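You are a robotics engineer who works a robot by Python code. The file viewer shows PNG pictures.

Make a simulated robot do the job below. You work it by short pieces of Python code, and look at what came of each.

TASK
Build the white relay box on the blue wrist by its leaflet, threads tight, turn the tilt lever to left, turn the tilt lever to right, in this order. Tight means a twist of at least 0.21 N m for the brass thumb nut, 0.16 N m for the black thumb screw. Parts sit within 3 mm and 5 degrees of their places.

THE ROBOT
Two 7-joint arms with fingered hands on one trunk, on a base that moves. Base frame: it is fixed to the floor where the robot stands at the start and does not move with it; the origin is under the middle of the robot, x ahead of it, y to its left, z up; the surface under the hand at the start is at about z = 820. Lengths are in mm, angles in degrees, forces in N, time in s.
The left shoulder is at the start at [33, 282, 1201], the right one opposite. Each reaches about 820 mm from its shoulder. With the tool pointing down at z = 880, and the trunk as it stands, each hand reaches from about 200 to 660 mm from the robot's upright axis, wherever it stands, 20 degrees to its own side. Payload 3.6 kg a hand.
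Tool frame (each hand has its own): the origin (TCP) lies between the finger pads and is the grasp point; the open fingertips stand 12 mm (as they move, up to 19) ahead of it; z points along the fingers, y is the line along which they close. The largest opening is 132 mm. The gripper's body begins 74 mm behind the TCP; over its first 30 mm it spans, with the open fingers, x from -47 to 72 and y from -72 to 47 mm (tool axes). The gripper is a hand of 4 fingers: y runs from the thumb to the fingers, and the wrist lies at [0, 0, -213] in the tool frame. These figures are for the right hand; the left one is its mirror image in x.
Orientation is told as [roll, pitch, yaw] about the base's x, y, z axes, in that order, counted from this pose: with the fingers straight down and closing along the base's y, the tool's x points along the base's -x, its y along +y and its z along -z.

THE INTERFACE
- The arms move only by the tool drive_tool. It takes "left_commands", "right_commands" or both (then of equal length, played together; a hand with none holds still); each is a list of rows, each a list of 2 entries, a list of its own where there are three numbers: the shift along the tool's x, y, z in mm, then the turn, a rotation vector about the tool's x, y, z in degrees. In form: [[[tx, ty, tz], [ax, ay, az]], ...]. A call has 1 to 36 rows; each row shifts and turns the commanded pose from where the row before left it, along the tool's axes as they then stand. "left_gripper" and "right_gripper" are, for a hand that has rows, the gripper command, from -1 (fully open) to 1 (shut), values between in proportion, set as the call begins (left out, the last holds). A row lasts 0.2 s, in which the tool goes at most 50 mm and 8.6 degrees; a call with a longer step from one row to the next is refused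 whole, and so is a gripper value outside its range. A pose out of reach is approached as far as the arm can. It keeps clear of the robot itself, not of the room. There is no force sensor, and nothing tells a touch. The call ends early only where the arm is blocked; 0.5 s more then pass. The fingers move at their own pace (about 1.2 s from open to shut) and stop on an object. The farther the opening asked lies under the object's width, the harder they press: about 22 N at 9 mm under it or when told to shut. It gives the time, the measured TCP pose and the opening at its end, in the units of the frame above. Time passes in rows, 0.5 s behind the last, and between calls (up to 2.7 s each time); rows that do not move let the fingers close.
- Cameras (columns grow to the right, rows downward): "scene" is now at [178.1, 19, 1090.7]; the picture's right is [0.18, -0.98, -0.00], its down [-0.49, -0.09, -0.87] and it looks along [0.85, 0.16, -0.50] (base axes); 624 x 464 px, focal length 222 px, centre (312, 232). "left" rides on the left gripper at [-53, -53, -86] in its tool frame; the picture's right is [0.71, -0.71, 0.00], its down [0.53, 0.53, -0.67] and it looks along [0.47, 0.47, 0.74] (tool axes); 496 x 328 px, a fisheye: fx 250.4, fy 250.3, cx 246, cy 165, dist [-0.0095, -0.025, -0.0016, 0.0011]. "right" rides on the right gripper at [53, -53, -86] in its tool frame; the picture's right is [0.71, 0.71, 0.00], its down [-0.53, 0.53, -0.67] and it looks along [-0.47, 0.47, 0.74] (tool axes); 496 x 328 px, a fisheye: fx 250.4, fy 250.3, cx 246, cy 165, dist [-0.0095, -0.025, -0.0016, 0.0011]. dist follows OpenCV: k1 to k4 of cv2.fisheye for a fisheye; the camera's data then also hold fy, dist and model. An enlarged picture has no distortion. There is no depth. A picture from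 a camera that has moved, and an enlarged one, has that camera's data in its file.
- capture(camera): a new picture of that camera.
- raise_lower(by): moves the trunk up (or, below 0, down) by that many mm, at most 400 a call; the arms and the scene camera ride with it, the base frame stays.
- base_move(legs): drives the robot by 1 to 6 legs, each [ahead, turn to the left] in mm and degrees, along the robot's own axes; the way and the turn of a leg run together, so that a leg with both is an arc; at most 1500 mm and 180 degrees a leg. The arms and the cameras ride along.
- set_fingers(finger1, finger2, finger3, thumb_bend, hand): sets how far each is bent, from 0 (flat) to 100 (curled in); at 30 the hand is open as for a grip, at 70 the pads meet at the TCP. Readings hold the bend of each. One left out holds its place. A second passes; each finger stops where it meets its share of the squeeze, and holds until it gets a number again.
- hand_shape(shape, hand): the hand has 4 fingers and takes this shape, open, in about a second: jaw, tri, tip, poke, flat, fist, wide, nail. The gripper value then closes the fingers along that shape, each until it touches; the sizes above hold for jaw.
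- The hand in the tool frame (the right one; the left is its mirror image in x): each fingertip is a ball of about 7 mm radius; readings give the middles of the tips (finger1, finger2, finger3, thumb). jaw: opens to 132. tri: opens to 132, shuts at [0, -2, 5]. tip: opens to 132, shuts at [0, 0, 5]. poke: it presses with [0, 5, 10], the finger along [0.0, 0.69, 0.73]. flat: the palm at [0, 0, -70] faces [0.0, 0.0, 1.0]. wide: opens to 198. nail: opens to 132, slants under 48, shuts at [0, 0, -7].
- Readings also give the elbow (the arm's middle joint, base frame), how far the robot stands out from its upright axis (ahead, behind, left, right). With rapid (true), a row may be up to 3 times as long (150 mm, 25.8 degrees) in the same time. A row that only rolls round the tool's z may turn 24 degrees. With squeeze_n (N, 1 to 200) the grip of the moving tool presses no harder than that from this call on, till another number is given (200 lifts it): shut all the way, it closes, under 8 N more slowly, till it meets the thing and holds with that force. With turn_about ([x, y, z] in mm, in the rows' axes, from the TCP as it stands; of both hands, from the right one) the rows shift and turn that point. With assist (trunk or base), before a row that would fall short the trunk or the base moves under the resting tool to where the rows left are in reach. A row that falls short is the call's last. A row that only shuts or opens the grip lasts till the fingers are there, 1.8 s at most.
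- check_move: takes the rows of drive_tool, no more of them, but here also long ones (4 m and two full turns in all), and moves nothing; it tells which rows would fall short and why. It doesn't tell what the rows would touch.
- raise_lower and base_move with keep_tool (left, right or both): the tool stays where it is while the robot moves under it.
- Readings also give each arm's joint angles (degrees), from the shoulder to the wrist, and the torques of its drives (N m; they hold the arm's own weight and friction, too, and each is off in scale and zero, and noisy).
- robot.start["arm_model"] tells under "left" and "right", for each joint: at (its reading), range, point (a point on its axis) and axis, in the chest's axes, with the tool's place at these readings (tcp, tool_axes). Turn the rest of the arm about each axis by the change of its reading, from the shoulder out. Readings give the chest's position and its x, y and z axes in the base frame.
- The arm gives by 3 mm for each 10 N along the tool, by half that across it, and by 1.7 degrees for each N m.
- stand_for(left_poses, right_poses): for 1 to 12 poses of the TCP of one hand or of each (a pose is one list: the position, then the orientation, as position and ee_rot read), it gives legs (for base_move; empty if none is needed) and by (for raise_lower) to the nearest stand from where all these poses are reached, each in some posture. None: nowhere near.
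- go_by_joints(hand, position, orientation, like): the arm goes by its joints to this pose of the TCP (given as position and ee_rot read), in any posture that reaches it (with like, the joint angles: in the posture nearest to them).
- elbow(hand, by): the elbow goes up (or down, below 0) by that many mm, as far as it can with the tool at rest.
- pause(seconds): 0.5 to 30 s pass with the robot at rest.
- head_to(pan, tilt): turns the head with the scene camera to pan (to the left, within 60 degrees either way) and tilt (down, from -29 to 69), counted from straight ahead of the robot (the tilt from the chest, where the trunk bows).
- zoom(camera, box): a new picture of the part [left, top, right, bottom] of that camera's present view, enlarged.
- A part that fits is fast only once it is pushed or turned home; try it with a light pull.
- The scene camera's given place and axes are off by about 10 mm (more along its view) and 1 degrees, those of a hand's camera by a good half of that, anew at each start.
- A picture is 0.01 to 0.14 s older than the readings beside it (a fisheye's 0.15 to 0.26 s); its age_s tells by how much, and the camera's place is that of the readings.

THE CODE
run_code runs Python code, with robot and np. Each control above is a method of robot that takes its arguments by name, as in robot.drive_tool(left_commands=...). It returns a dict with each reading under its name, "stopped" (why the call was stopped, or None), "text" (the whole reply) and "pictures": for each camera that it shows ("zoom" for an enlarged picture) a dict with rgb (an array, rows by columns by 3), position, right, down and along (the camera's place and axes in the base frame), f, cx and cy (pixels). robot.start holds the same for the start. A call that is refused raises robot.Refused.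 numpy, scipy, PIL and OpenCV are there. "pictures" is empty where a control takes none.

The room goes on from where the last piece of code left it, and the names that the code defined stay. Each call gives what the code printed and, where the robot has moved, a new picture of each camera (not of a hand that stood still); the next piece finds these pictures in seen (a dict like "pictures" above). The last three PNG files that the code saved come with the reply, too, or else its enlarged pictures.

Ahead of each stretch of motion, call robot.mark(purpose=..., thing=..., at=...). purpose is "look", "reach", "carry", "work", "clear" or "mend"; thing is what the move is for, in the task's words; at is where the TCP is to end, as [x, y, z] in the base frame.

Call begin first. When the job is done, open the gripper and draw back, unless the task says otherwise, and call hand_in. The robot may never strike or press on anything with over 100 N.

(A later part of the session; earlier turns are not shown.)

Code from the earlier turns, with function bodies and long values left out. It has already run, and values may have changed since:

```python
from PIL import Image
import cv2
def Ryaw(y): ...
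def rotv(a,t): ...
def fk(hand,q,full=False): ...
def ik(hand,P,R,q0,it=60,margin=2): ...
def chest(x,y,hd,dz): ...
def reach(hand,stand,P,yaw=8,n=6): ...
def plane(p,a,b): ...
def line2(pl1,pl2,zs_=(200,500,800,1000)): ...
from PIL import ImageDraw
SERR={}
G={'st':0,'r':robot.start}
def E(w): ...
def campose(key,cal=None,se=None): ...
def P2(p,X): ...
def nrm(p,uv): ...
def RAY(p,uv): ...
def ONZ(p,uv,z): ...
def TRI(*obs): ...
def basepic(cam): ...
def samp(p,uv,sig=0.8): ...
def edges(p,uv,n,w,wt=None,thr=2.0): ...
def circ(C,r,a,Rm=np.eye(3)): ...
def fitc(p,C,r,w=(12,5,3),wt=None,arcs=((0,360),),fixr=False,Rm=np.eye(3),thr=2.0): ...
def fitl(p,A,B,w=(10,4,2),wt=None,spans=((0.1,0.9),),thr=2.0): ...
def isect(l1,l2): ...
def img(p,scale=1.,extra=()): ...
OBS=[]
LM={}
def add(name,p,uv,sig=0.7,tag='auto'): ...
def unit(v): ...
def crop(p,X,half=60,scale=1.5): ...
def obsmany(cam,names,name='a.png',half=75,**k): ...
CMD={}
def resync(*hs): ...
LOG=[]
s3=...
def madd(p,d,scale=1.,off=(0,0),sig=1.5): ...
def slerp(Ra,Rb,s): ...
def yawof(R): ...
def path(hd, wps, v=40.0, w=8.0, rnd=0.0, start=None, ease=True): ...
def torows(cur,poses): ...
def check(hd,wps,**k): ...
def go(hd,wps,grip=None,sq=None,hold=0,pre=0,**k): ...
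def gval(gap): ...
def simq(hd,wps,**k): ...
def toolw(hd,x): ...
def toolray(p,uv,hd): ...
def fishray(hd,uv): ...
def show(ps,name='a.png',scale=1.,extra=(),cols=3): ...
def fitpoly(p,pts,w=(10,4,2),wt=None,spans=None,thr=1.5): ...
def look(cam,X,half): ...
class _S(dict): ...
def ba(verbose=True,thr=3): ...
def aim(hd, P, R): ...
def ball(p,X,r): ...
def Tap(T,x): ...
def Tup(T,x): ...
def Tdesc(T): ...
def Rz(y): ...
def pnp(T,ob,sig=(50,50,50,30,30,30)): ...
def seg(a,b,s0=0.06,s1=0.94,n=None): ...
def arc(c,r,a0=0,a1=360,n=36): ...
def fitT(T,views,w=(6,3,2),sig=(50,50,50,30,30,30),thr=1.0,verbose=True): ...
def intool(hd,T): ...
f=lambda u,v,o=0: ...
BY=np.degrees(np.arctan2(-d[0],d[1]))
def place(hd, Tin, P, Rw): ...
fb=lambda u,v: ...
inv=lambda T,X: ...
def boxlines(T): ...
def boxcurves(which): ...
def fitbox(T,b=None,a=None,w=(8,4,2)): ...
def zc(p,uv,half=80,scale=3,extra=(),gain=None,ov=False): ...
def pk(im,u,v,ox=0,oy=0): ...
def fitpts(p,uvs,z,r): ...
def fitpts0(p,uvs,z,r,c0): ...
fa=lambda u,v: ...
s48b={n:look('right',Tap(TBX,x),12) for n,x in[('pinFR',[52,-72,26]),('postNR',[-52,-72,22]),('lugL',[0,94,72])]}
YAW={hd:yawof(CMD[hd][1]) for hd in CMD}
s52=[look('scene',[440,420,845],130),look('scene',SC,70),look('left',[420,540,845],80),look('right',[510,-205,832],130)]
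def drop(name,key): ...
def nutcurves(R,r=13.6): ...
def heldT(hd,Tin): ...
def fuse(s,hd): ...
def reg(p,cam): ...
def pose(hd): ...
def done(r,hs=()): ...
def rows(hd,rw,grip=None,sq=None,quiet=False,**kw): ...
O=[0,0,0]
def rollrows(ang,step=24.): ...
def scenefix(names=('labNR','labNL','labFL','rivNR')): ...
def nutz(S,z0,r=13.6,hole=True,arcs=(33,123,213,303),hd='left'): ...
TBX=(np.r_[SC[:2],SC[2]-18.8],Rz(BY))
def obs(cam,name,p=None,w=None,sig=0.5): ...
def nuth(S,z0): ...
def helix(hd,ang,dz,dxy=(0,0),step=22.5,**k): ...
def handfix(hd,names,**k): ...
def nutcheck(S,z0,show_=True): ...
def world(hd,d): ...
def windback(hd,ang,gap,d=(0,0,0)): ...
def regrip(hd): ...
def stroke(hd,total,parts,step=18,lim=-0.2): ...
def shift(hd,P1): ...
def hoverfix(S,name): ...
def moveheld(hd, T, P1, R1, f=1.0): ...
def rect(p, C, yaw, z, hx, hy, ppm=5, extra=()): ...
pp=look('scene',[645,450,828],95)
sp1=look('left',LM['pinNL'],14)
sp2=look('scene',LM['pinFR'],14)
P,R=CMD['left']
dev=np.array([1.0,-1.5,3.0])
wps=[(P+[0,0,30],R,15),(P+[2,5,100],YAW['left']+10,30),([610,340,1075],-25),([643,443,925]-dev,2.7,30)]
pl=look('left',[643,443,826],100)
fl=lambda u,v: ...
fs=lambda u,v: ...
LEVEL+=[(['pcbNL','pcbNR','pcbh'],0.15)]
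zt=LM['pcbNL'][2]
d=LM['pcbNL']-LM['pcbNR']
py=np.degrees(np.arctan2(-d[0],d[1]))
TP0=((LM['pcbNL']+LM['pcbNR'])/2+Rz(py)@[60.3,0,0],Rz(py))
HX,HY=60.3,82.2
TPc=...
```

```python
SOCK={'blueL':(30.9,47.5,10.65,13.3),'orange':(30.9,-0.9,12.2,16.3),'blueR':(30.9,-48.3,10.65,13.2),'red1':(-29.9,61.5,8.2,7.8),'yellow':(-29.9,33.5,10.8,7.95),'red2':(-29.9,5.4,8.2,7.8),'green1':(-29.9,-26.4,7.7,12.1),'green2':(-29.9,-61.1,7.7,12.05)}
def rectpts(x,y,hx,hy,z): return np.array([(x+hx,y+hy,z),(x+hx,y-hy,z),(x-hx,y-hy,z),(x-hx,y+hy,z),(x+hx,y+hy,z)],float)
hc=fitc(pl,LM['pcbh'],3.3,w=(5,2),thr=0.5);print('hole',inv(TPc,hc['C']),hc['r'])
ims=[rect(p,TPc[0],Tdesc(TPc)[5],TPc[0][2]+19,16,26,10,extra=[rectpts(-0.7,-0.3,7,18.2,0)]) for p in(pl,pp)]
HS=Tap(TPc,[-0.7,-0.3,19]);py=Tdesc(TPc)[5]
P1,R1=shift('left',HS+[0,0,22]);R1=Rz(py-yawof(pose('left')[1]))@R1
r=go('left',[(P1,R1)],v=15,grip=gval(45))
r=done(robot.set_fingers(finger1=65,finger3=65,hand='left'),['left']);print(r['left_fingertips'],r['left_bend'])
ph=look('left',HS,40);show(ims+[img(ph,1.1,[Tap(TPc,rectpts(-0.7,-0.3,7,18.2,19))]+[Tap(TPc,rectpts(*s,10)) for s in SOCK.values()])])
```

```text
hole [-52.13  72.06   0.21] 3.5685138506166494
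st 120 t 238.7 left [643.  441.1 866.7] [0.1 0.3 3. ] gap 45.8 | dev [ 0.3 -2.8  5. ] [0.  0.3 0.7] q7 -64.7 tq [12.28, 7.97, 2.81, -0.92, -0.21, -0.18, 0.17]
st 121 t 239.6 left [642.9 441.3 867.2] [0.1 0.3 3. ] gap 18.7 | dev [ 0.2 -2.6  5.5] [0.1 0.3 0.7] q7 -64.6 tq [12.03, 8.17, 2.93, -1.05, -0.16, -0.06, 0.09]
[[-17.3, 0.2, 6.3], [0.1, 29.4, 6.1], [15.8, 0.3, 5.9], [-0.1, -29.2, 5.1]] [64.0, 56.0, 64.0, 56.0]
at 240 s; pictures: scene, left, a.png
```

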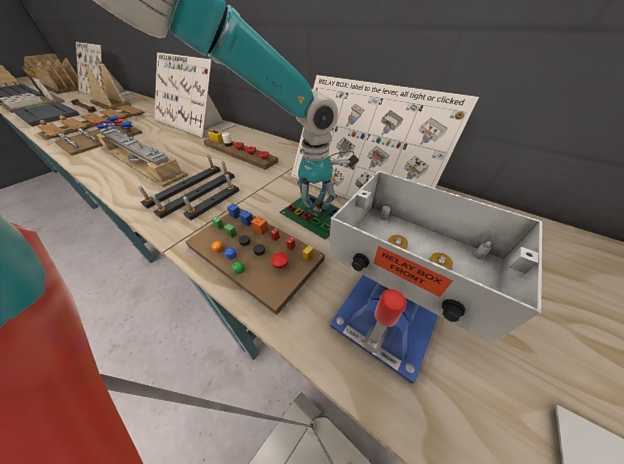

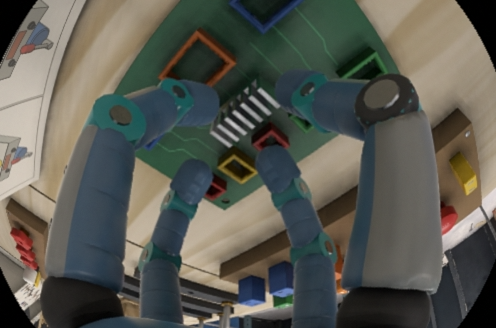

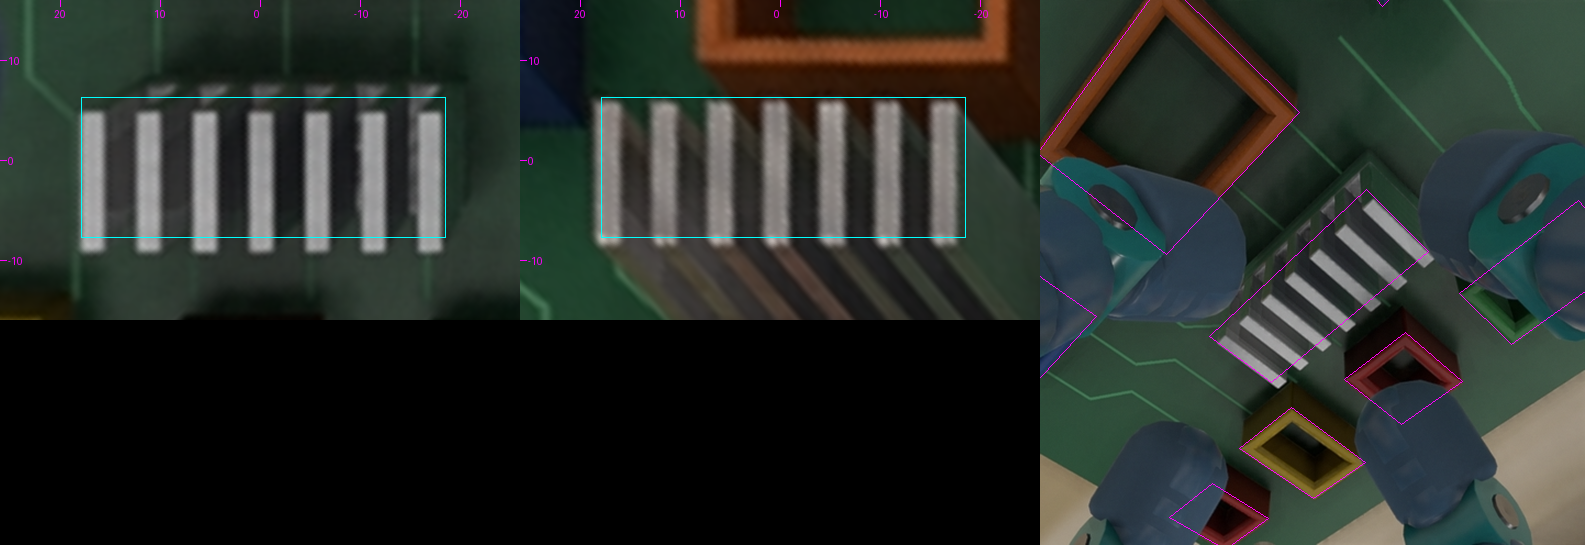

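```python
def rectcurves(x,y,hx,hy,z,sides='FRNL',s=(0.12,0.88)):
    c=rectpts(x,y,hx,hy,z);return [seg(c[i],c[i+1],*s) for i,k in enumerate('FRNL') if k in sides]
def fins(): return [seg([-8.4,y+d,19.8],[4.6,y+d,19.8],0.1,0.9,8) for y in(16.8,5.6,-5.6,-16.8) for d in(-1.2,1.2)]+[seg([x,y-1,19.8],[x,y+1,19.8],0.1,0.9,3) for y in np.arange(-16.8,17,5.6) for x in(-8.9,5.1)]
ph2=look('left',HS,75)
T=fitT(TPc,[(ph,fins()+rectcurves(*SOCK['yellow'],10,'NL')+rectcurves(*SOCK['orange'],10,'FR')),(ph2,rectcurves(*SOCK['blueR'],10,'NL')+[seg([-HX,HY,0],[-HX,-HY,0],0.03,0.2)])],w=(6,3,2),sig=(1,1,.6,.05,.05,.3))
tgt=Tap(T,[-2.6,0,16+6]);print(tgt,pose('left')[0])
r=go('left',[shift('left',tgt)],v=5,hold=1);print(r['left_fingertips'])
r=done(robot.set_fingers(finger1=75,finger2=70,finger3=75,thumb_bend=70,hand='left'),['left']);print(r['left_fingertips'],r['left_bend'])
ph=look('left',HS,35);show([ph,look('scene',HS,30)],extra=[Tap(TPc,rectpts(-1.9,0,7,18,19.8))])
```

```text
fit [641.97 441.87 824.42   0.01   0.01   2.51] sd [0.06 0.1  0.16 0.05 0.05 0.11] inl [1.0, 1.0, 1.0, 1.0, 1.0, 1.0, 0.9, 1.0, 1.0, 0.0, 1.0, 0.0, 1.0, 0.0, 1.0, 0.0, 1.0, 0.0, 1.0, 0.0, 1.0, 0.0, 1.0, 1.0, 1.0, 0.1, 1.0, 0.1, 1.0]
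[639.37 441.75 846.42] [642.94 441.33 867.23]
st 122 t 241.1 left [637.3 444.2 844.3] [0.  0.2 3. ] gap 18.0 | dev [-1.9 -0.1  3.4] [0.  0.2 0.7] q7 -66.5 tq [11.4, 7.44, 2.78, -1.08, -0.15, -0.16, 0.17]
[[-15.7, 0.2, 5.2], [0.1, 29.4, 6.1], [15.0, 0.0, 6.4], [-0.1, -29.2, 5.1]]
st 123 t 242.2 left [638.3 443.  845.3] [-0.1  0.1  3. ] gap 7.8 | dev [-0.9 -1.3  4.4] [-0.1  0.1  0.7] q7 -66.5 tq [10.98, 7.75, 2.1, -1.82, -0.33, 0.06, 0.19]
[[-12.3, 0.0, 4.6], [-0.3, 25.8, 11.1], [11.3, 0.5, 5.5], [0.4, -19.1, 10.7]] [67.0, 57.0, 67.0, 69.0]
at 242 s; pictures: scene, left, a.png
```

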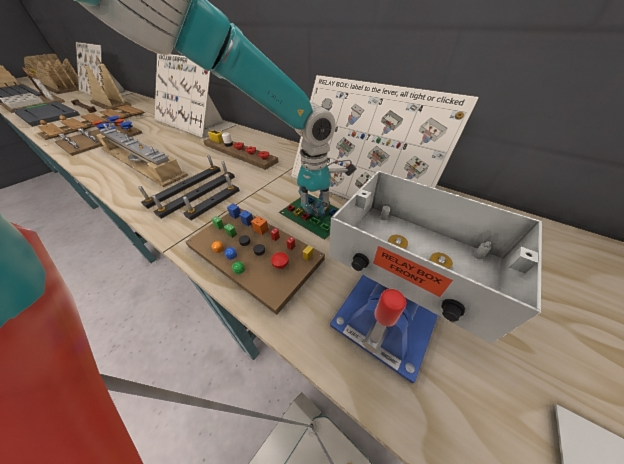

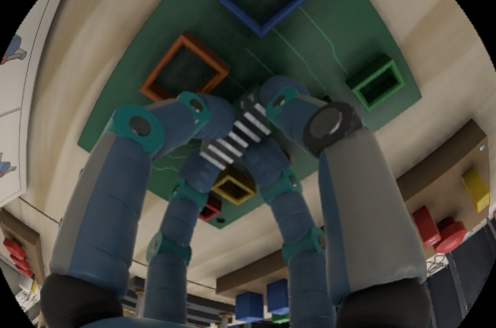

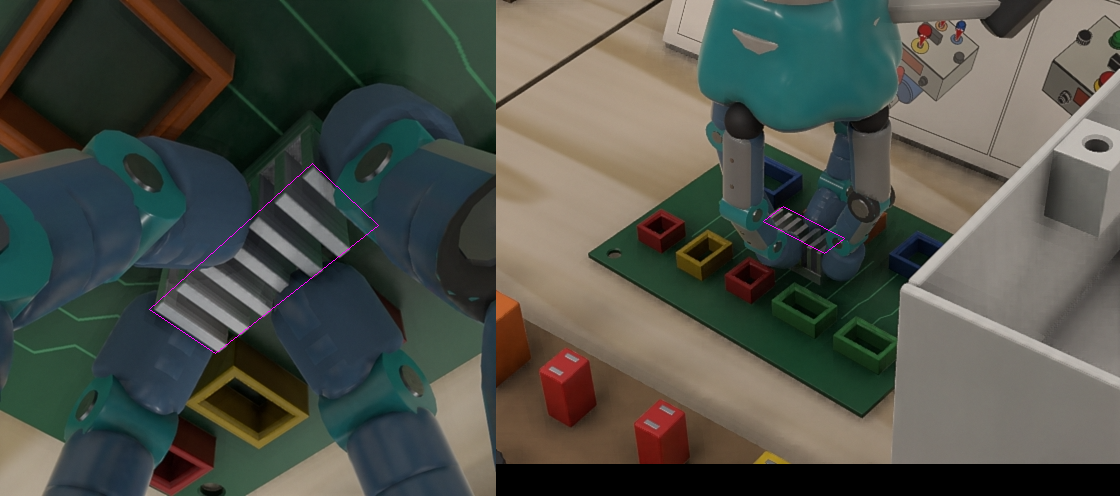

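```python
robot.mark(purpose='carry',thing='green circuit board',at=[541,155,1013])
PIN=intool('left',TPc)
P,R=CMD['left']
r=go('left',[(P+[0,0,12],R,5),(P+[0,0,40],R,12)],hold=3);print(r['left_fingertips'])
def pcbfit(T,w=(12,6,3,2),scene=True):
    a=look('left',Tap(T,[0,0,12]),45);b=look('left',Tap(T,[10,-30,5]),70)
    v=[(a,fins()[:8]+rectcurves(*SOCK['yellow'],10,'N')+rectcurves(*SOCK['orange'],10,'FR')),(b,rectcurves(*SOCK['blueR'],10,'NL')+rectcurves(*SOCK['green2'],10,'NR')+[seg([-HX,-HY,0],[HX,-HY,0],0.03,0.4),seg([HX,HY,0],[HX,-HY,0],0.3,0.55)])]
    if scene:
        c=look('scene',Tap(T,[0,0,5]),100);v.append((c,[seg([-HX,HY,0],[HX,HY,0],0.05,0.8),arc([-52.1,72.05,0],3.55,n=20)]+rectcurves(*SOCK['red1'],10,'FL')+rectcurves(*SOCK['green1'],10,'FL')+rectcurves(*SOCK['yellow'],10,'FL')))
    return fitT(T,v,w=w,sig=(5,5,5,3,3,3)),[x[0] for x in v]
T,ps=pcbfit(heldT('left',PIN));PIN=intool('left',T);print(Tdesc(PIN));show(ps)
```

```text
st 124 t 244.1 left [639.4 443.  884.4] [0.1 0.2 3. ] gap 0.0 | dev [ 0.2 -1.3  3.4] [0.  0.2 0.7] q7 -61.6 tq [12.28, 7.54, 3.22, -1.49, -0.15, -0.08, 0.09]
[[-12.3, 0.0, 4.6], [0.3, 34.7, 13.3], [11.3, 0.5, 5.5], [0.4, -8.4, 3.9]]
fit [642.01 443.46 859.19  -3.37   0.47   2.65] sd [0.08 0.1  0.18 0.16 0.32 0.15] inl [0.0, 0.0, 0.8, 1.0, 0.1, 0.1, 0.0, 0.0, 0.4, 0.6, 0.6, 0.6, 0.1, 1.0, 0.3, 0.1, 0.5, 0.7, 0.1, 0.4, 0.3, 0.3, 0.2, 0.5, 0.2]
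[  -2.71    0.29   25.15  176.58   -0.3  -179.62]
at 244 s; pictures: scene, left, a.png
```

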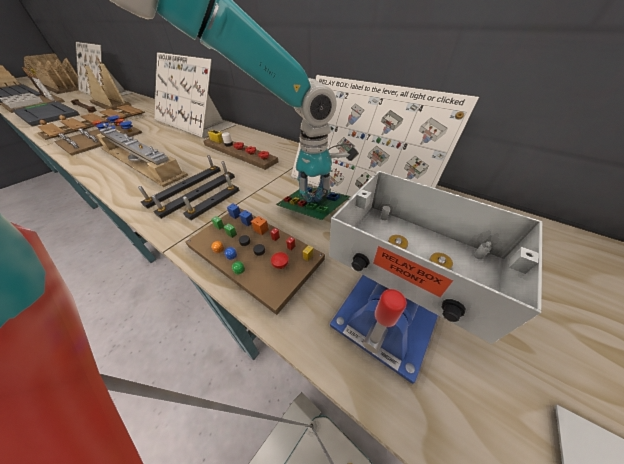

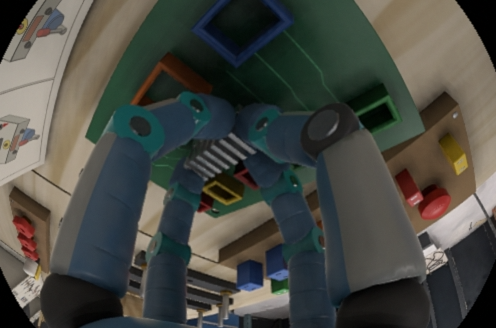

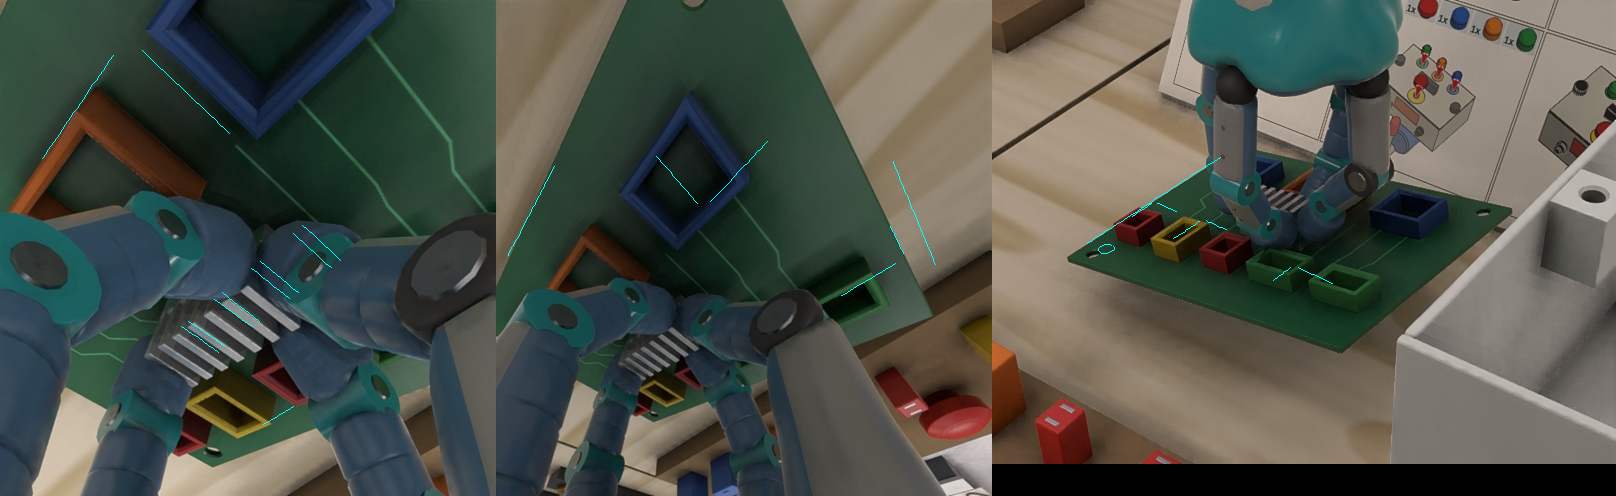

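```python
a,b,c=ps;fc=lambda u,v:np.array([u-992,v],float);fb=lambda u,v:np.array([u-496,v],float)
T=pnp(T,[(c,[-HX,HY,0],fc(1067,258)),(c,[-HX,-HY,0],fc(1341,350)),(c,[HX,-HY,0],fc(1512,208)),(c,[-52.1,72.05,0],fc(1094,254)),(c,[52.1,-72.05,0],fc(1483,212)),(b,[-HX,-HY,0],fb(931,316)),(a,[-52.1,72.05,0],(213,453)),(b,[20.25,-35.1,10],fb(677,249))])
print(Tdesc(T))
def pcbfit2(T,ps,w=(5,3,2)):
    a,b,c=ps
    v=[(a,rectcurves(*SOCK['yellow'],10,'N')+rectcurves(*SOCK['orange'],10,'F')+rectcurves(*SOCK['blueR'],10,'NL')+[arc([-52.1,72.05,0],3.55,n=20)]),(b,rectcurves(*SOCK['blueR'],10,'NL')+[seg([-HX,-HY,0],[HX,-HY,0],0.03,0.8),seg([HX,HY,0],[HX,-HY,0],0.3,0.95)]),
       (c,[seg([-HX,HY,0],[HX,HY,0],0.05,0.6),seg([HX,HY,0],[HX,-HY,0],0.78,0.98),arc([-52.1,72.05,0],3.55,n=20),arc([52.1,-72.05,0],3.55,n=20)]+rectcurves(*SOCK['red1'],10,'FL')+rectcurves(*SOCK['green2'],10,'FL'))]
    return fitT(T,v,w=w,sig=(5,5,5,3,3,3))
T=pcbfit2(T,ps);PIN=intool('left',T);print(Tdesc(PIN));show(ps)
print(inv(T,toolw('left',G['r']['left_fingertips'])))
```

```text
pnp res px [-1.  -0.4  0.8  0.   2.   0.8 -0.6 -0.   0.9  0.8  0.5 -0.3 -0.5 -1.2 -1.   2.7]
[640.89 453.83 863.1  -11.96   0.78   2.64]
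fit [641.12 453.37 863.46 -12.6    1.5    2.25] sd [0.06 0.06 0.11 0.22 0.25 0.1 ] inl [1.0, 0.9, 1.0, 0.8, 0.5, 1.0, 1.0, 1.0, 0.9, 0.5, 1.0, 0.3, 0.7, 0.1, 1.0, 0.0, 0.4]
[  -2.33   10.24   20.9   167.35   -1.33 -179.22]
[[  9.73 -13.48  13.91]
 [ -3.14  22.18  12.69]
 [-13.85 -12.99  12.54]
 [ -2.87 -21.94  12.43]]
at 244 s; pictures: a.png
```

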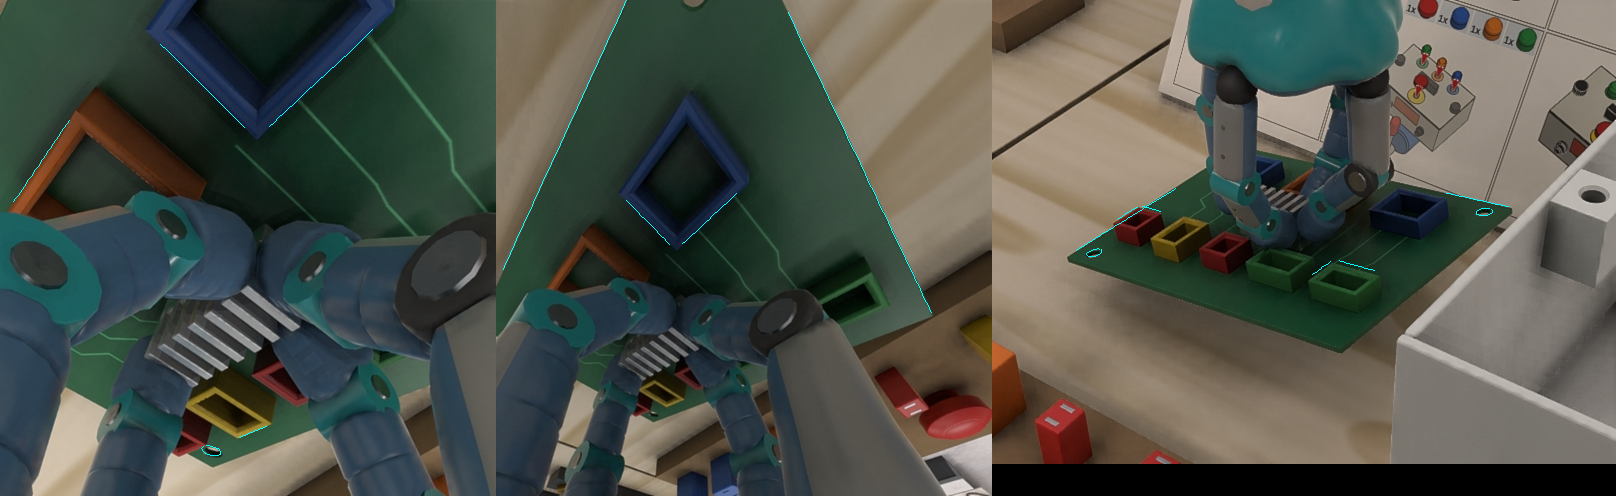

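```python
SC=(LM['studL']+LM['studR'])/2;TBX=(np.r_[SC[:2],SC[2]-18.8],Rz(BY));print(TBX[0],[inv(TBX,LM[n]) for n in('pFL','pNR')])
Pt,Rt=moveheld('left',T,Tap(TBX,[0,0,85]),Rz(BY));Pt=Pt+[-1,0,0.5]
P,R=CMD['left']
wps=[([635,425,1000],slerp(R,Rt,0.6)),([605,340,1095],Rt),(Pt+[3,15,22],Rt),(Pt,Rt,10)]
check('left',wps,v=28,w=3,rnd=1.3)
r=go('left',wps,v=28,w=3,rnd=1.3,hold=3);print(r['left_fingertips'])
T=heldT('left',PIN);print(Tdesc(T))
ps=[look('left',Tap(T,[0,0,12]),45),look('left',Tap(T,[10,-30,5]),70),look('scene',Tap(T,[0,0,5]),110)]
scenefix(('labNR','labNL','labFL','rivNR'))
T=pcbfit2(T,ps,w=(8,4,2));print('in tool',Tdesc(intool('left',T)),'in box',inv(TBX,T[0]));show(ps)
```

```text
[542.56 154.59 966.87] [array([52.15, 72.05, 22.52]), array([-52.23, -71.92,  22.53])]
20 rows: every row is in reach
left fingertips at the last pose, as now bent (base frame): [[553.0, 142.0, 1066.0], [537.0, 176.0, 1066.0], [530.0, 139.0, 1066.0], [542.0, 133.0, 1065.0]]
st 125 t 248.8 left [ 541.   139.4 1070.4] [12.6 -1.5  6.9] gap 0.0 | dev [ 0.5 -1.7  3.4] [-0.  -0.   0.4] q7 2.7 tq [11.73, 6.49, 4.05, -0.89, -0.21, 0.26, 0.11]
[[-12.3, 0.0, 4.6], [0.3, 34.7, 13.3], [11.3, 0.5, 5.5], [0.4, -8.4, 3.9]]
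[ 542.    154.22 1052.29   -0.05   -0.03    6.41]
fit [ 541.97  154.65 1052.21   -0.17   -0.09    6.37] sd [0.06 0.08 0.11 0.18 0.19 0.09] inl [1.0, 0.8, 0.6, 0.7, 0.6, 1.0, 1.0, 0.7, 0.8, 0.9, 0.4, 0.9, 0.4, 1.0, 1.0, 1.0, 0.0]
in tool [  -2.35   10.65   21.07  167.22   -1.27 -179.19] in box [-0.57  0.13 85.34]
at 249 s; pictures: scene, left, a.png
```

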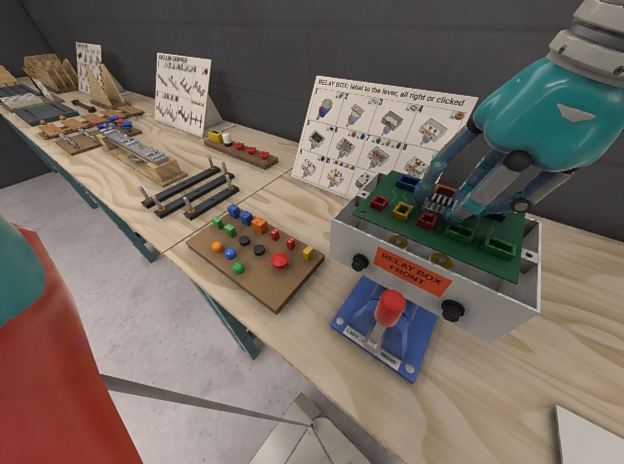

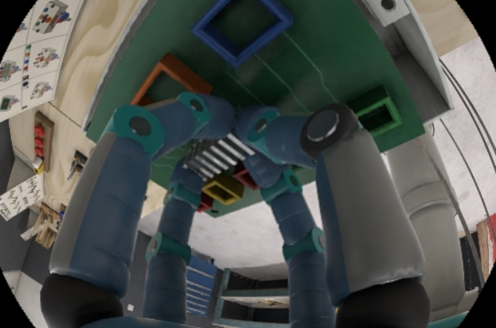

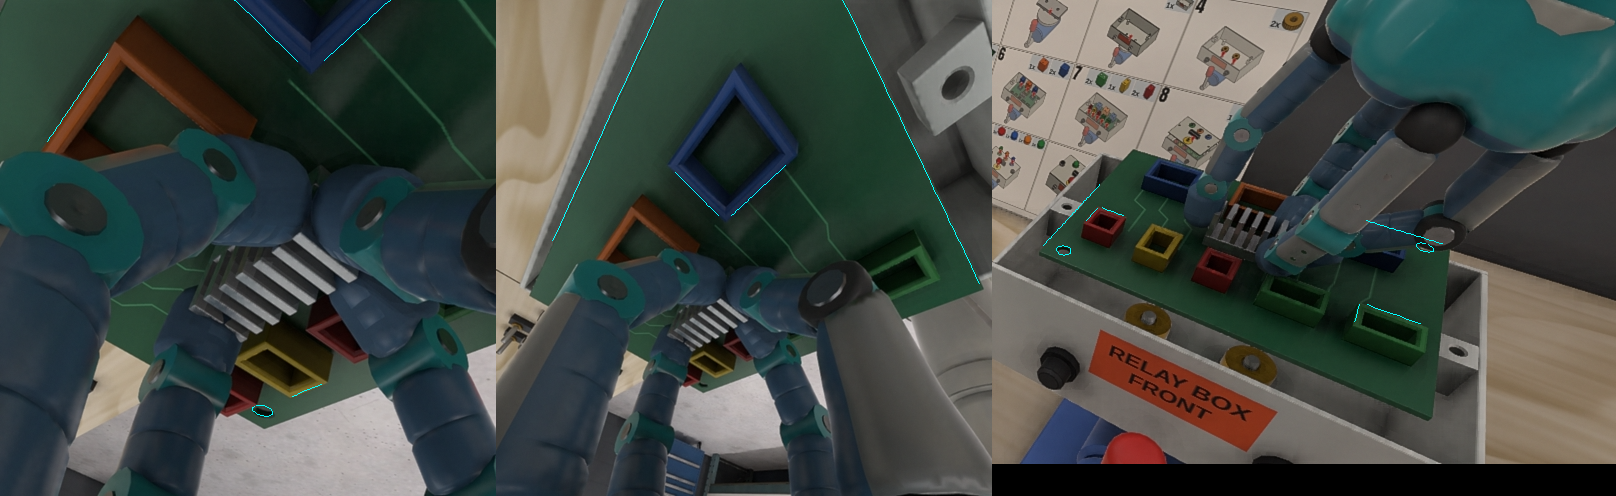

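```python
PIN=intool('left',T)
Pt,Rt=moveheld('left',T,Tap(TBX,[0,0,36.5]),Rz(BY))
r=go('left',[(Pt,Rt)],v=8,hold=3)
T=heldT('left',PIN);print(inv(TBX,T[0]),Tdesc(T))
ims=obsmany('left',['lugR'],w=(10,4,2),half=90);scenefix(('labNR','labNL','labFL','rivNR','lugL'))
a=look('left',Tap(T,[-52,72,0]),10);c=look('scene',Tap(T,[52,-72,0]),10)
cc=lambda X,r_:circ(X,r_,np.arange(0,6.4,.1))
T=heldT('left',PIN);print(inv(TBX,T[0]),Tdesc(T))
show([zc(p,P2(p,Tap(T,x)),60,4,extra=[cc(Tap(T,x),3.55),cc(Tap(TBX,[x[0],x[1],31]),1.5)],gain=(1,99)) for p,x in((a,[-52.1,72.05,0]),(c,[52.1,-72.05,0]))]+ims)
```

```text
st 126 t 251.1 left [ 541.9  139.9 1020.1] [12.6 -1.4  7.4] gap 0.0 | dev [ 0.7 -1.1  2. ] [-0.2 -0.1  0.5] q7 2.9 tq [12.11, 6.06, 4.34, -0.36, -0.16, 0.28, 0.12]
[ 0.25  0.53 35.03] [ 542.74  155.15 1001.9    -0.17    0.      6.84]
[ 0.25  0.53 35.03] [ 542.74  155.15 1001.9    -0.17    0.      6.84]
at 251 s; pictures: scene, left, a.png
```

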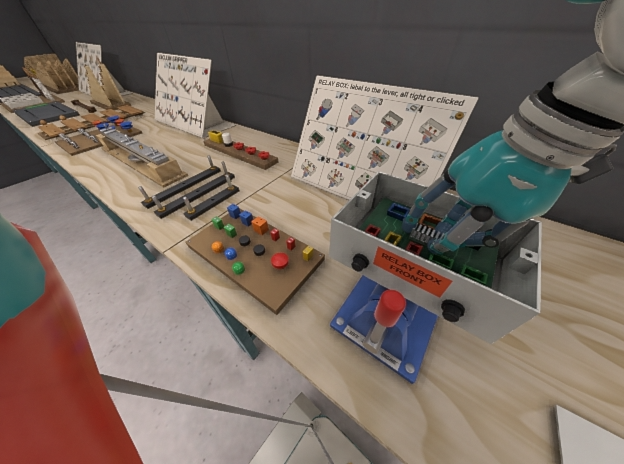

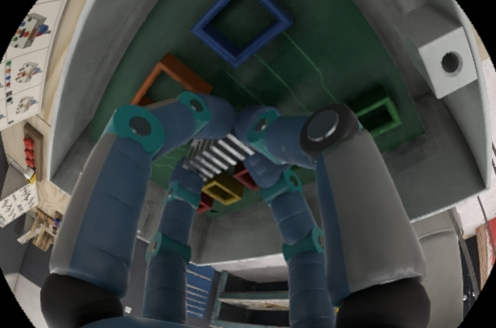

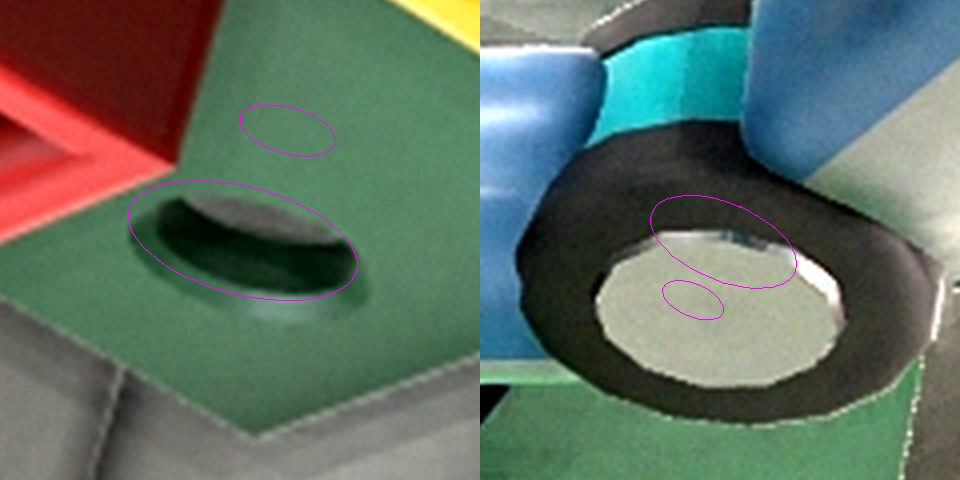

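```python
c=look('scene',Tap(T,[0,20,8]),70)
Ts=fitT(T,[(c,rectcurves(*SOCK['blueL'],10,'FL')+rectcurves(*SOCK['yellow'],10,'FL')+rectcurves(*SOCK['red2'],10,'FL')+rectcurves(*SOCK['green1'],10,'F')+[seg([HX,HY,0],[HX,-HY,0],0.03,0.3),seg([-HX,HY,0],[HX,HY,0],0.4,0.95)]+fins()[:6])],w=(5,3,2),sig=(2,2,.4,.1,.1,.1));print(inv(TBX,Ts[0]))
e=(inv(TBX,Ts[0])+inv(TBX,T[0]))/2;d=Rz(BY)@np.array([-e[0],-e[1],0])
P,R=CMD['left']
r=go('left',[(P+d-[0,0,1],R,1.5),(P+d-[0,0,11.5],R,2.5)],hold=3);print(r['left_fingertips'])
T=heldT('left',PIN);print(inv(TBX,T[0]),Tdesc(T))
a=look('left',Tap(T,[-52,72,0]),14);c2=look('scene',Tap(T,[0,0,8]),100)
show([img(c,0.9),zc(a,P2(a,Tap(T,[-52.1,72.05,0])),80,2.5,gain=(1,99)),img(c2,1.2)])
```

```text
fit [ 542.49  155.26 1002.27   -0.11   -0.07    6.83] sd [0.38 0.12 0.31 0.08 0.09 0.08] inl [1.0, 0.2, 0.1, 1.0, 1.0, 0.0, 0.7, 1.0, 0.8, 0.4, 0.2, 1.0, 1.0, 1.0, 1.0]
[ 0.02  0.67 35.41]
st 127 t 253.0 left [ 542.   139.3 1011.1] [12.6 -1.4  7.4] gap 0.0 | dev [ 0.9 -1.1  4.5] [-0.2 -0.   0.5] q7 2.9 tq [11.77, 4.77, 3.84, -0.5, -0.14, 0.05, 0.12]
[[-12.3, 0.0, 4.6], [0.3, 34.7, 13.3], [11.3, 0.5, 5.5], [-0.5, -7.4, 3.8]]
[ 0.27 -0.1  26.05] [542.84 154.52 992.92  -0.15   0.01   6.84]
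at 253 s; pictures: scene, left, a.png
```

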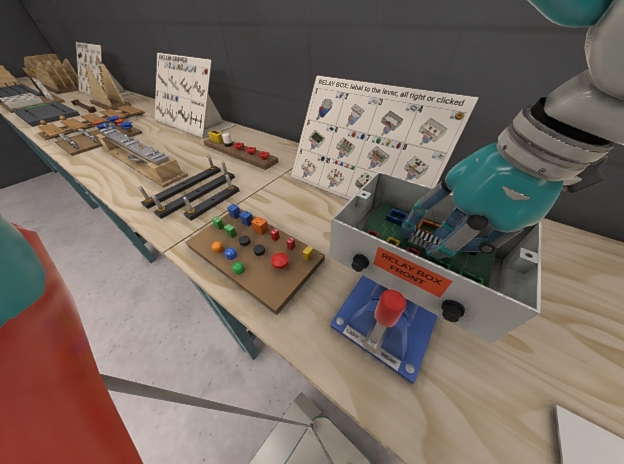

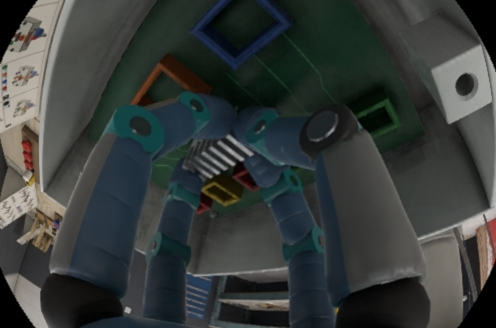

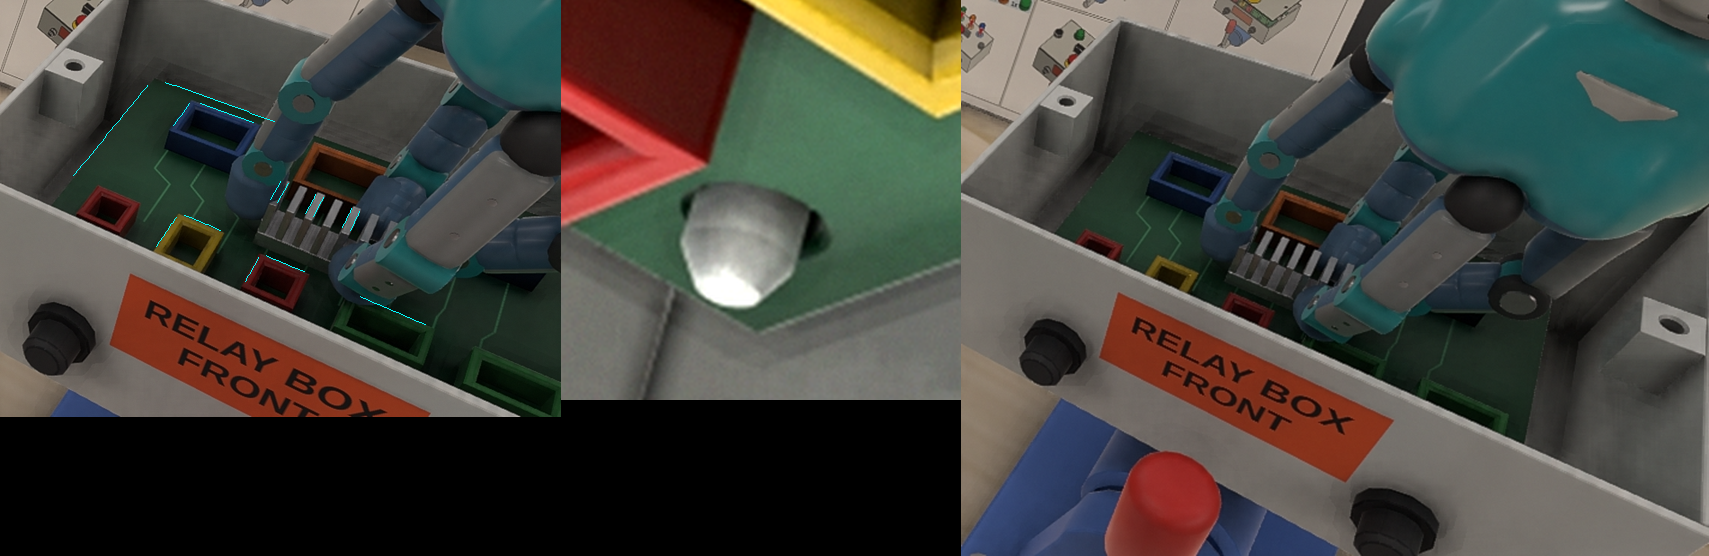

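```python
def pcbheight(T):
    scenefix(('labNR','labNL','labFL','rivNR','lugL'));c=look('scene',Tap(T,[0,20,8]),70)
    Ts=fitT(T,[(c,rectcurves(*SOCK['blueL'],10,'FL')+rectcurves(*SOCK['yellow'],10,'FL')+rectcurves(*SOCK['red2'],10,'F')+[seg([HX,HY,0],[HX,-HY,0],0.03,0.3),seg([-HX,HY,0],[HX,HY,0],0.4,0.95)]+fins()[:6])],w=(5,3,2),sig=(.15,.15,3,.1,.1,.1),verbose=False);print('board in box',inv(TBX,Ts[0]));return Ts
T0=(Tap(TBX,[0,0,25.5]),Rz(BY));pcbheight(T0)
robot.mark(purpose='work',thing='green circuit board',at=[542,139,1009])
P,R=CMD['left']
r=go('left',[(P-[0,0,5],R,2)],hold=3);print(r['left_fingertips'])
pcbheight(T0)
a2=look('left',Tap(T,[-52,72,0]),14);show([zc(p,P2(p,Tap(T0,[-52.1,72.05,0])),80,2.5,gain=(1,99)) for p in(a,a2)])
```

```text
board in box [-0.    0.03 25.81]
st 128 t 254.5 left [ 542.6  137.6 1007.4] [12.8 -1.6  7.4] gap 0.0 | dev [ 1.5 -2.7  5.8] [ 0.1 -0.2  0.5] q7 2.9 tq [9.27, 3.76, 2.59, -0.74, -0.11, -0.56, 0.11]
[[-12.3, 0.0, 4.6], [-0.4, 36.8, 13.0], [11.3, 0.5, 5.5], [0.2, -6.2, 3.2]]
board in box [-0.    0.18 24.76]
at 255 s; pictures: scene, a.png
```

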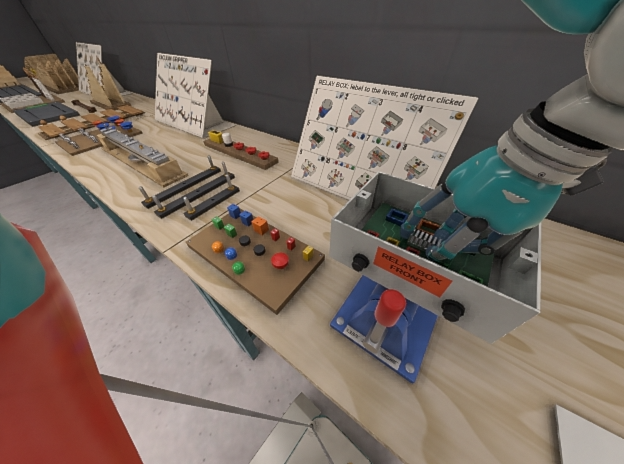

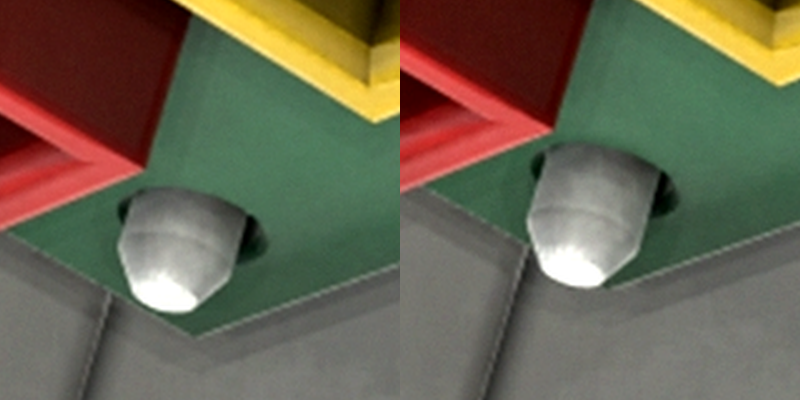

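```python
P,R=CMD['left']
r=go('left',[(P+[0,0,9],R,3)],hold=3);print(r['left_fingertips'])
Ts=pcbheight(T0)
a3=look('left',Tap(T,[-52,72,0]),14);show([zc(p,P2(p,Tap(T0,[-52.1,72.05,0])),80,2.5,gain=(1,99)) for p in(a2,a3)])
```

```text
st 129 t 256.1 left [ 542.   138.6 1014.4] [12.8 -1.5  7.4] gap 0.0 | dev [ 0.9 -1.8  3.8] [ 0.  -0.1  0.5] q7 3.0 tq [11.72, 4.87, 3.79, -0.53, -0.06, 0.48, 0.11]
[[-12.3, -0.6, 5.7], [-0.4, 36.8, 13.0], [11.3, 0.5, 5.5], [0.2, -6.2, 3.2]]
board in box [ 0.    0.   25.44]
at 256 s; pictures: scene, left, a.png
```

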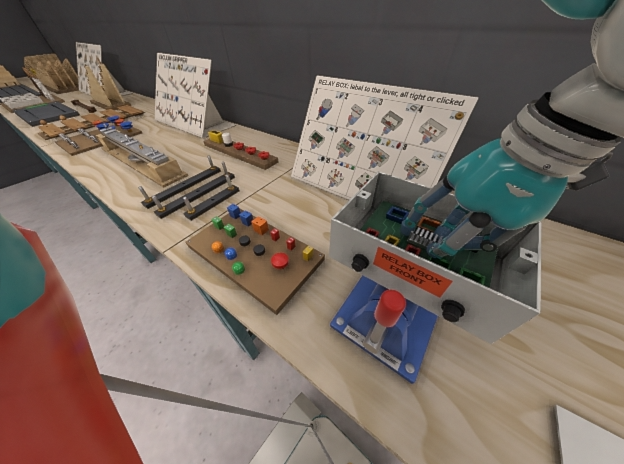

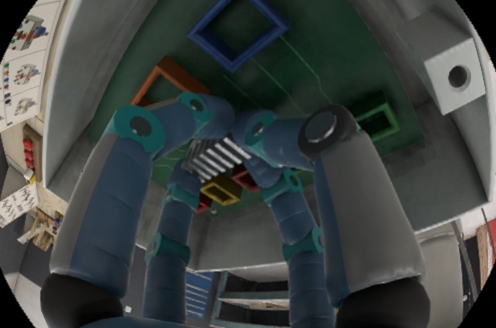

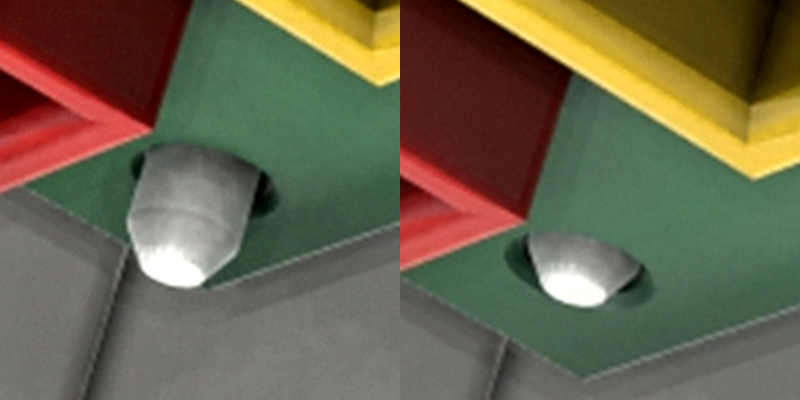

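```python
def force(hd,r,r0):
    q=r[hd+'_joint angles'];p,R,pts,axs=fk(hd,q,True);J=np.cross(axs,p-pts)/1000
    C=Rz(r['robot x, y, heading'][2]);dt=np.array(r[hd+'_joint torques'])-np.array(r0[hd+'_joint torques']);w=np.array([1,1,1,1,3,3,0.])
    return np.round(C@np.linalg.lstsq(J*w[:,None],dt*w,rcond=None)[0],1)
print([force('left',LOG[i-1],LOG[125]) for i in(127,128,129)])
robot.mark(purpose='work',thing='green circuit board',at=[542,139,1005])
P,R=CMD['left'];base=LOG[125]
r=go('left',[(P+[0,0,4],R,3)]);base=LOG[-1];print(pose('left')[0])
r=go('left',[(P+[0,0,-5],R,3),(P+[0,0,-16],R,2.5)],hold=2);print(r['left_fingertips'],'F',force('left',r,base))
Ts=pcbheight(T0)
a3=look('left',Tap(T,[-52,72,0]),14);show([zc(p,P2(p,Tap(T0,[-52.1,72.05,0])),80,2.5,gain=(1,99)) for p in(a2,a3)])
```

```text
[array([-0.1, -1. , -2.1]), array([ 0.3, -2.1, -9.6]), array([-0.8,  0.4, -0.9])]
st 130 t 256.9 left [ 542.2  137.4 1017.7] [12.9 -1.4  7.3] gap 0.0 | dev [ 1.1 -2.9  3.1] [ 0.1 -0.   0.4] q7 2.8 tq [12.25, 5.96, 3.97, -1.02, -0.08, 0.37, 0.04]
[ 542.19  137.44 1017.75]
st 131 t 259.3 left [ 542.2  135.4 1007.9] [12.9 -1.7  7.4] gap 0.0 | dev [ 1.1 -4.9 13.3] [ 0.1 -0.3  0.5] q7 2.7 tq [5.36, 2.51, 0.94, 0.17, -0.29, -1.76, 0.21]
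[[-12.1, -0.6, 5.0], [-0.3, 38.3, 12.9], [11.6, -0.7, 3.8], [0.3, -5.4, 7.3]] F [  1.2  -5.1 -21.7]
board in box [ 0.    0.16 24.79]
at 259 s; pictures: scene, left, a.png
```

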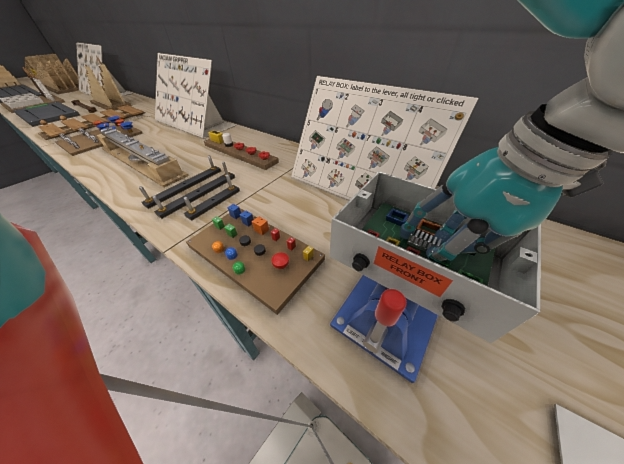

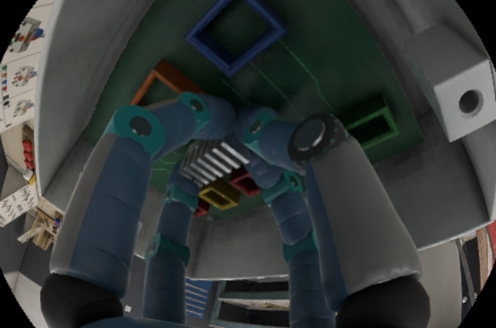

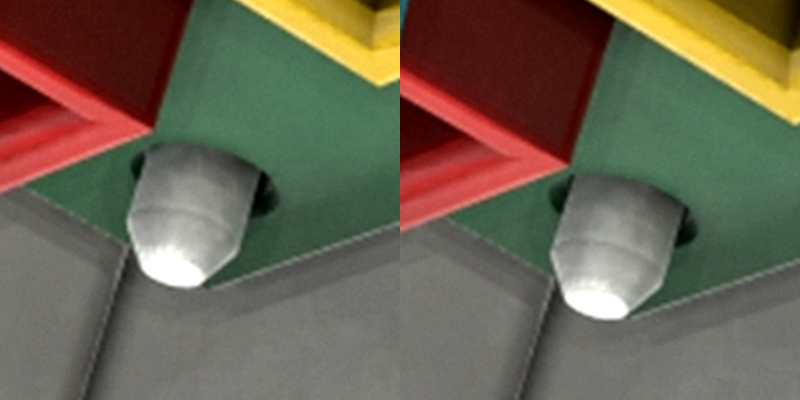

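```python
P,R=CMD['left']
r=go('left',[(P+[0,0,15.5],R,3.5)],hold=3);print(r['left_fingertips'],'F',force('left',r,base))
Ts=pcbheight(T0)
a3=look('left',Tap(T,[-52,72,0]),14);show([zc(p,P2(p,Tap(T0,[-52.1,72.05,0])),80,2.5,gain=(1,99)) for p in(a2,a3)])
```

```text
st 132 t 261.6 left [ 542.8  138.2 1010.9] [12.2 -1.4  7.4] gap 0.0 | dev [ 1.7 -2.2  0.7] [-0.5 -0.1  0.5] q7 2.9 tq [13.91, 6.22, 5.2, -1.27, -0.4, 0.76, 0.1]
[[-12.1, 0.4, 5.9], [0.4, 36.2, 13.0], [11.4, 0.1, 4.6], [0.2, -8.0, 6.5]] F [0.8 0.3 4.6]
board in box [-0.    0.16 24.79]
at 262 s; pictures: scene, left, a.png
```

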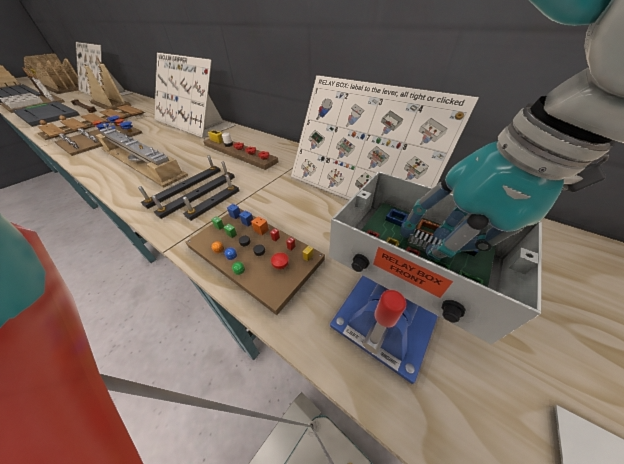

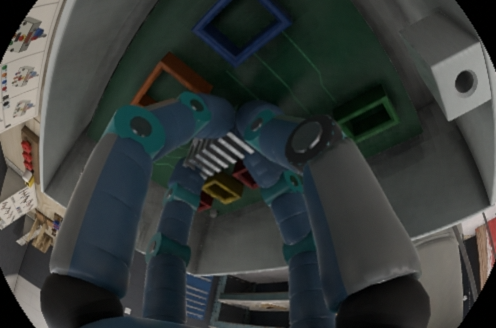

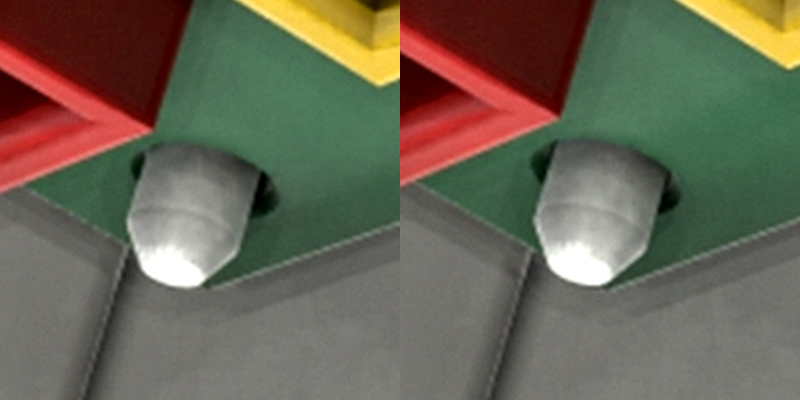

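```python
TPB=(Tap(TBX,[0,0.1,24.8]),Rz(BY))
tr=[look('scene',X,60) for X in([490,560,855],[503,420,855],[430,555,850])]
TRY=7.0
guess={'blue2':(484,591,866),'blue1':(489,540,866),'orange':(495,491,868),'red2':(501,443,862),'red1':(505,391,862),'yellow':(509,343,865),'green1':(435,534,861),'green2':(429,582,861)}
show(tr,scale=1.0)
for zt_ in(862,):
    show([rect(p,[470,470],TRY,zt_,65,160,4.5) for p in(s3[3],s52[0])],'b.png',cols=1)
```

```text
at 262 s; pictures: a.png, b.png
```

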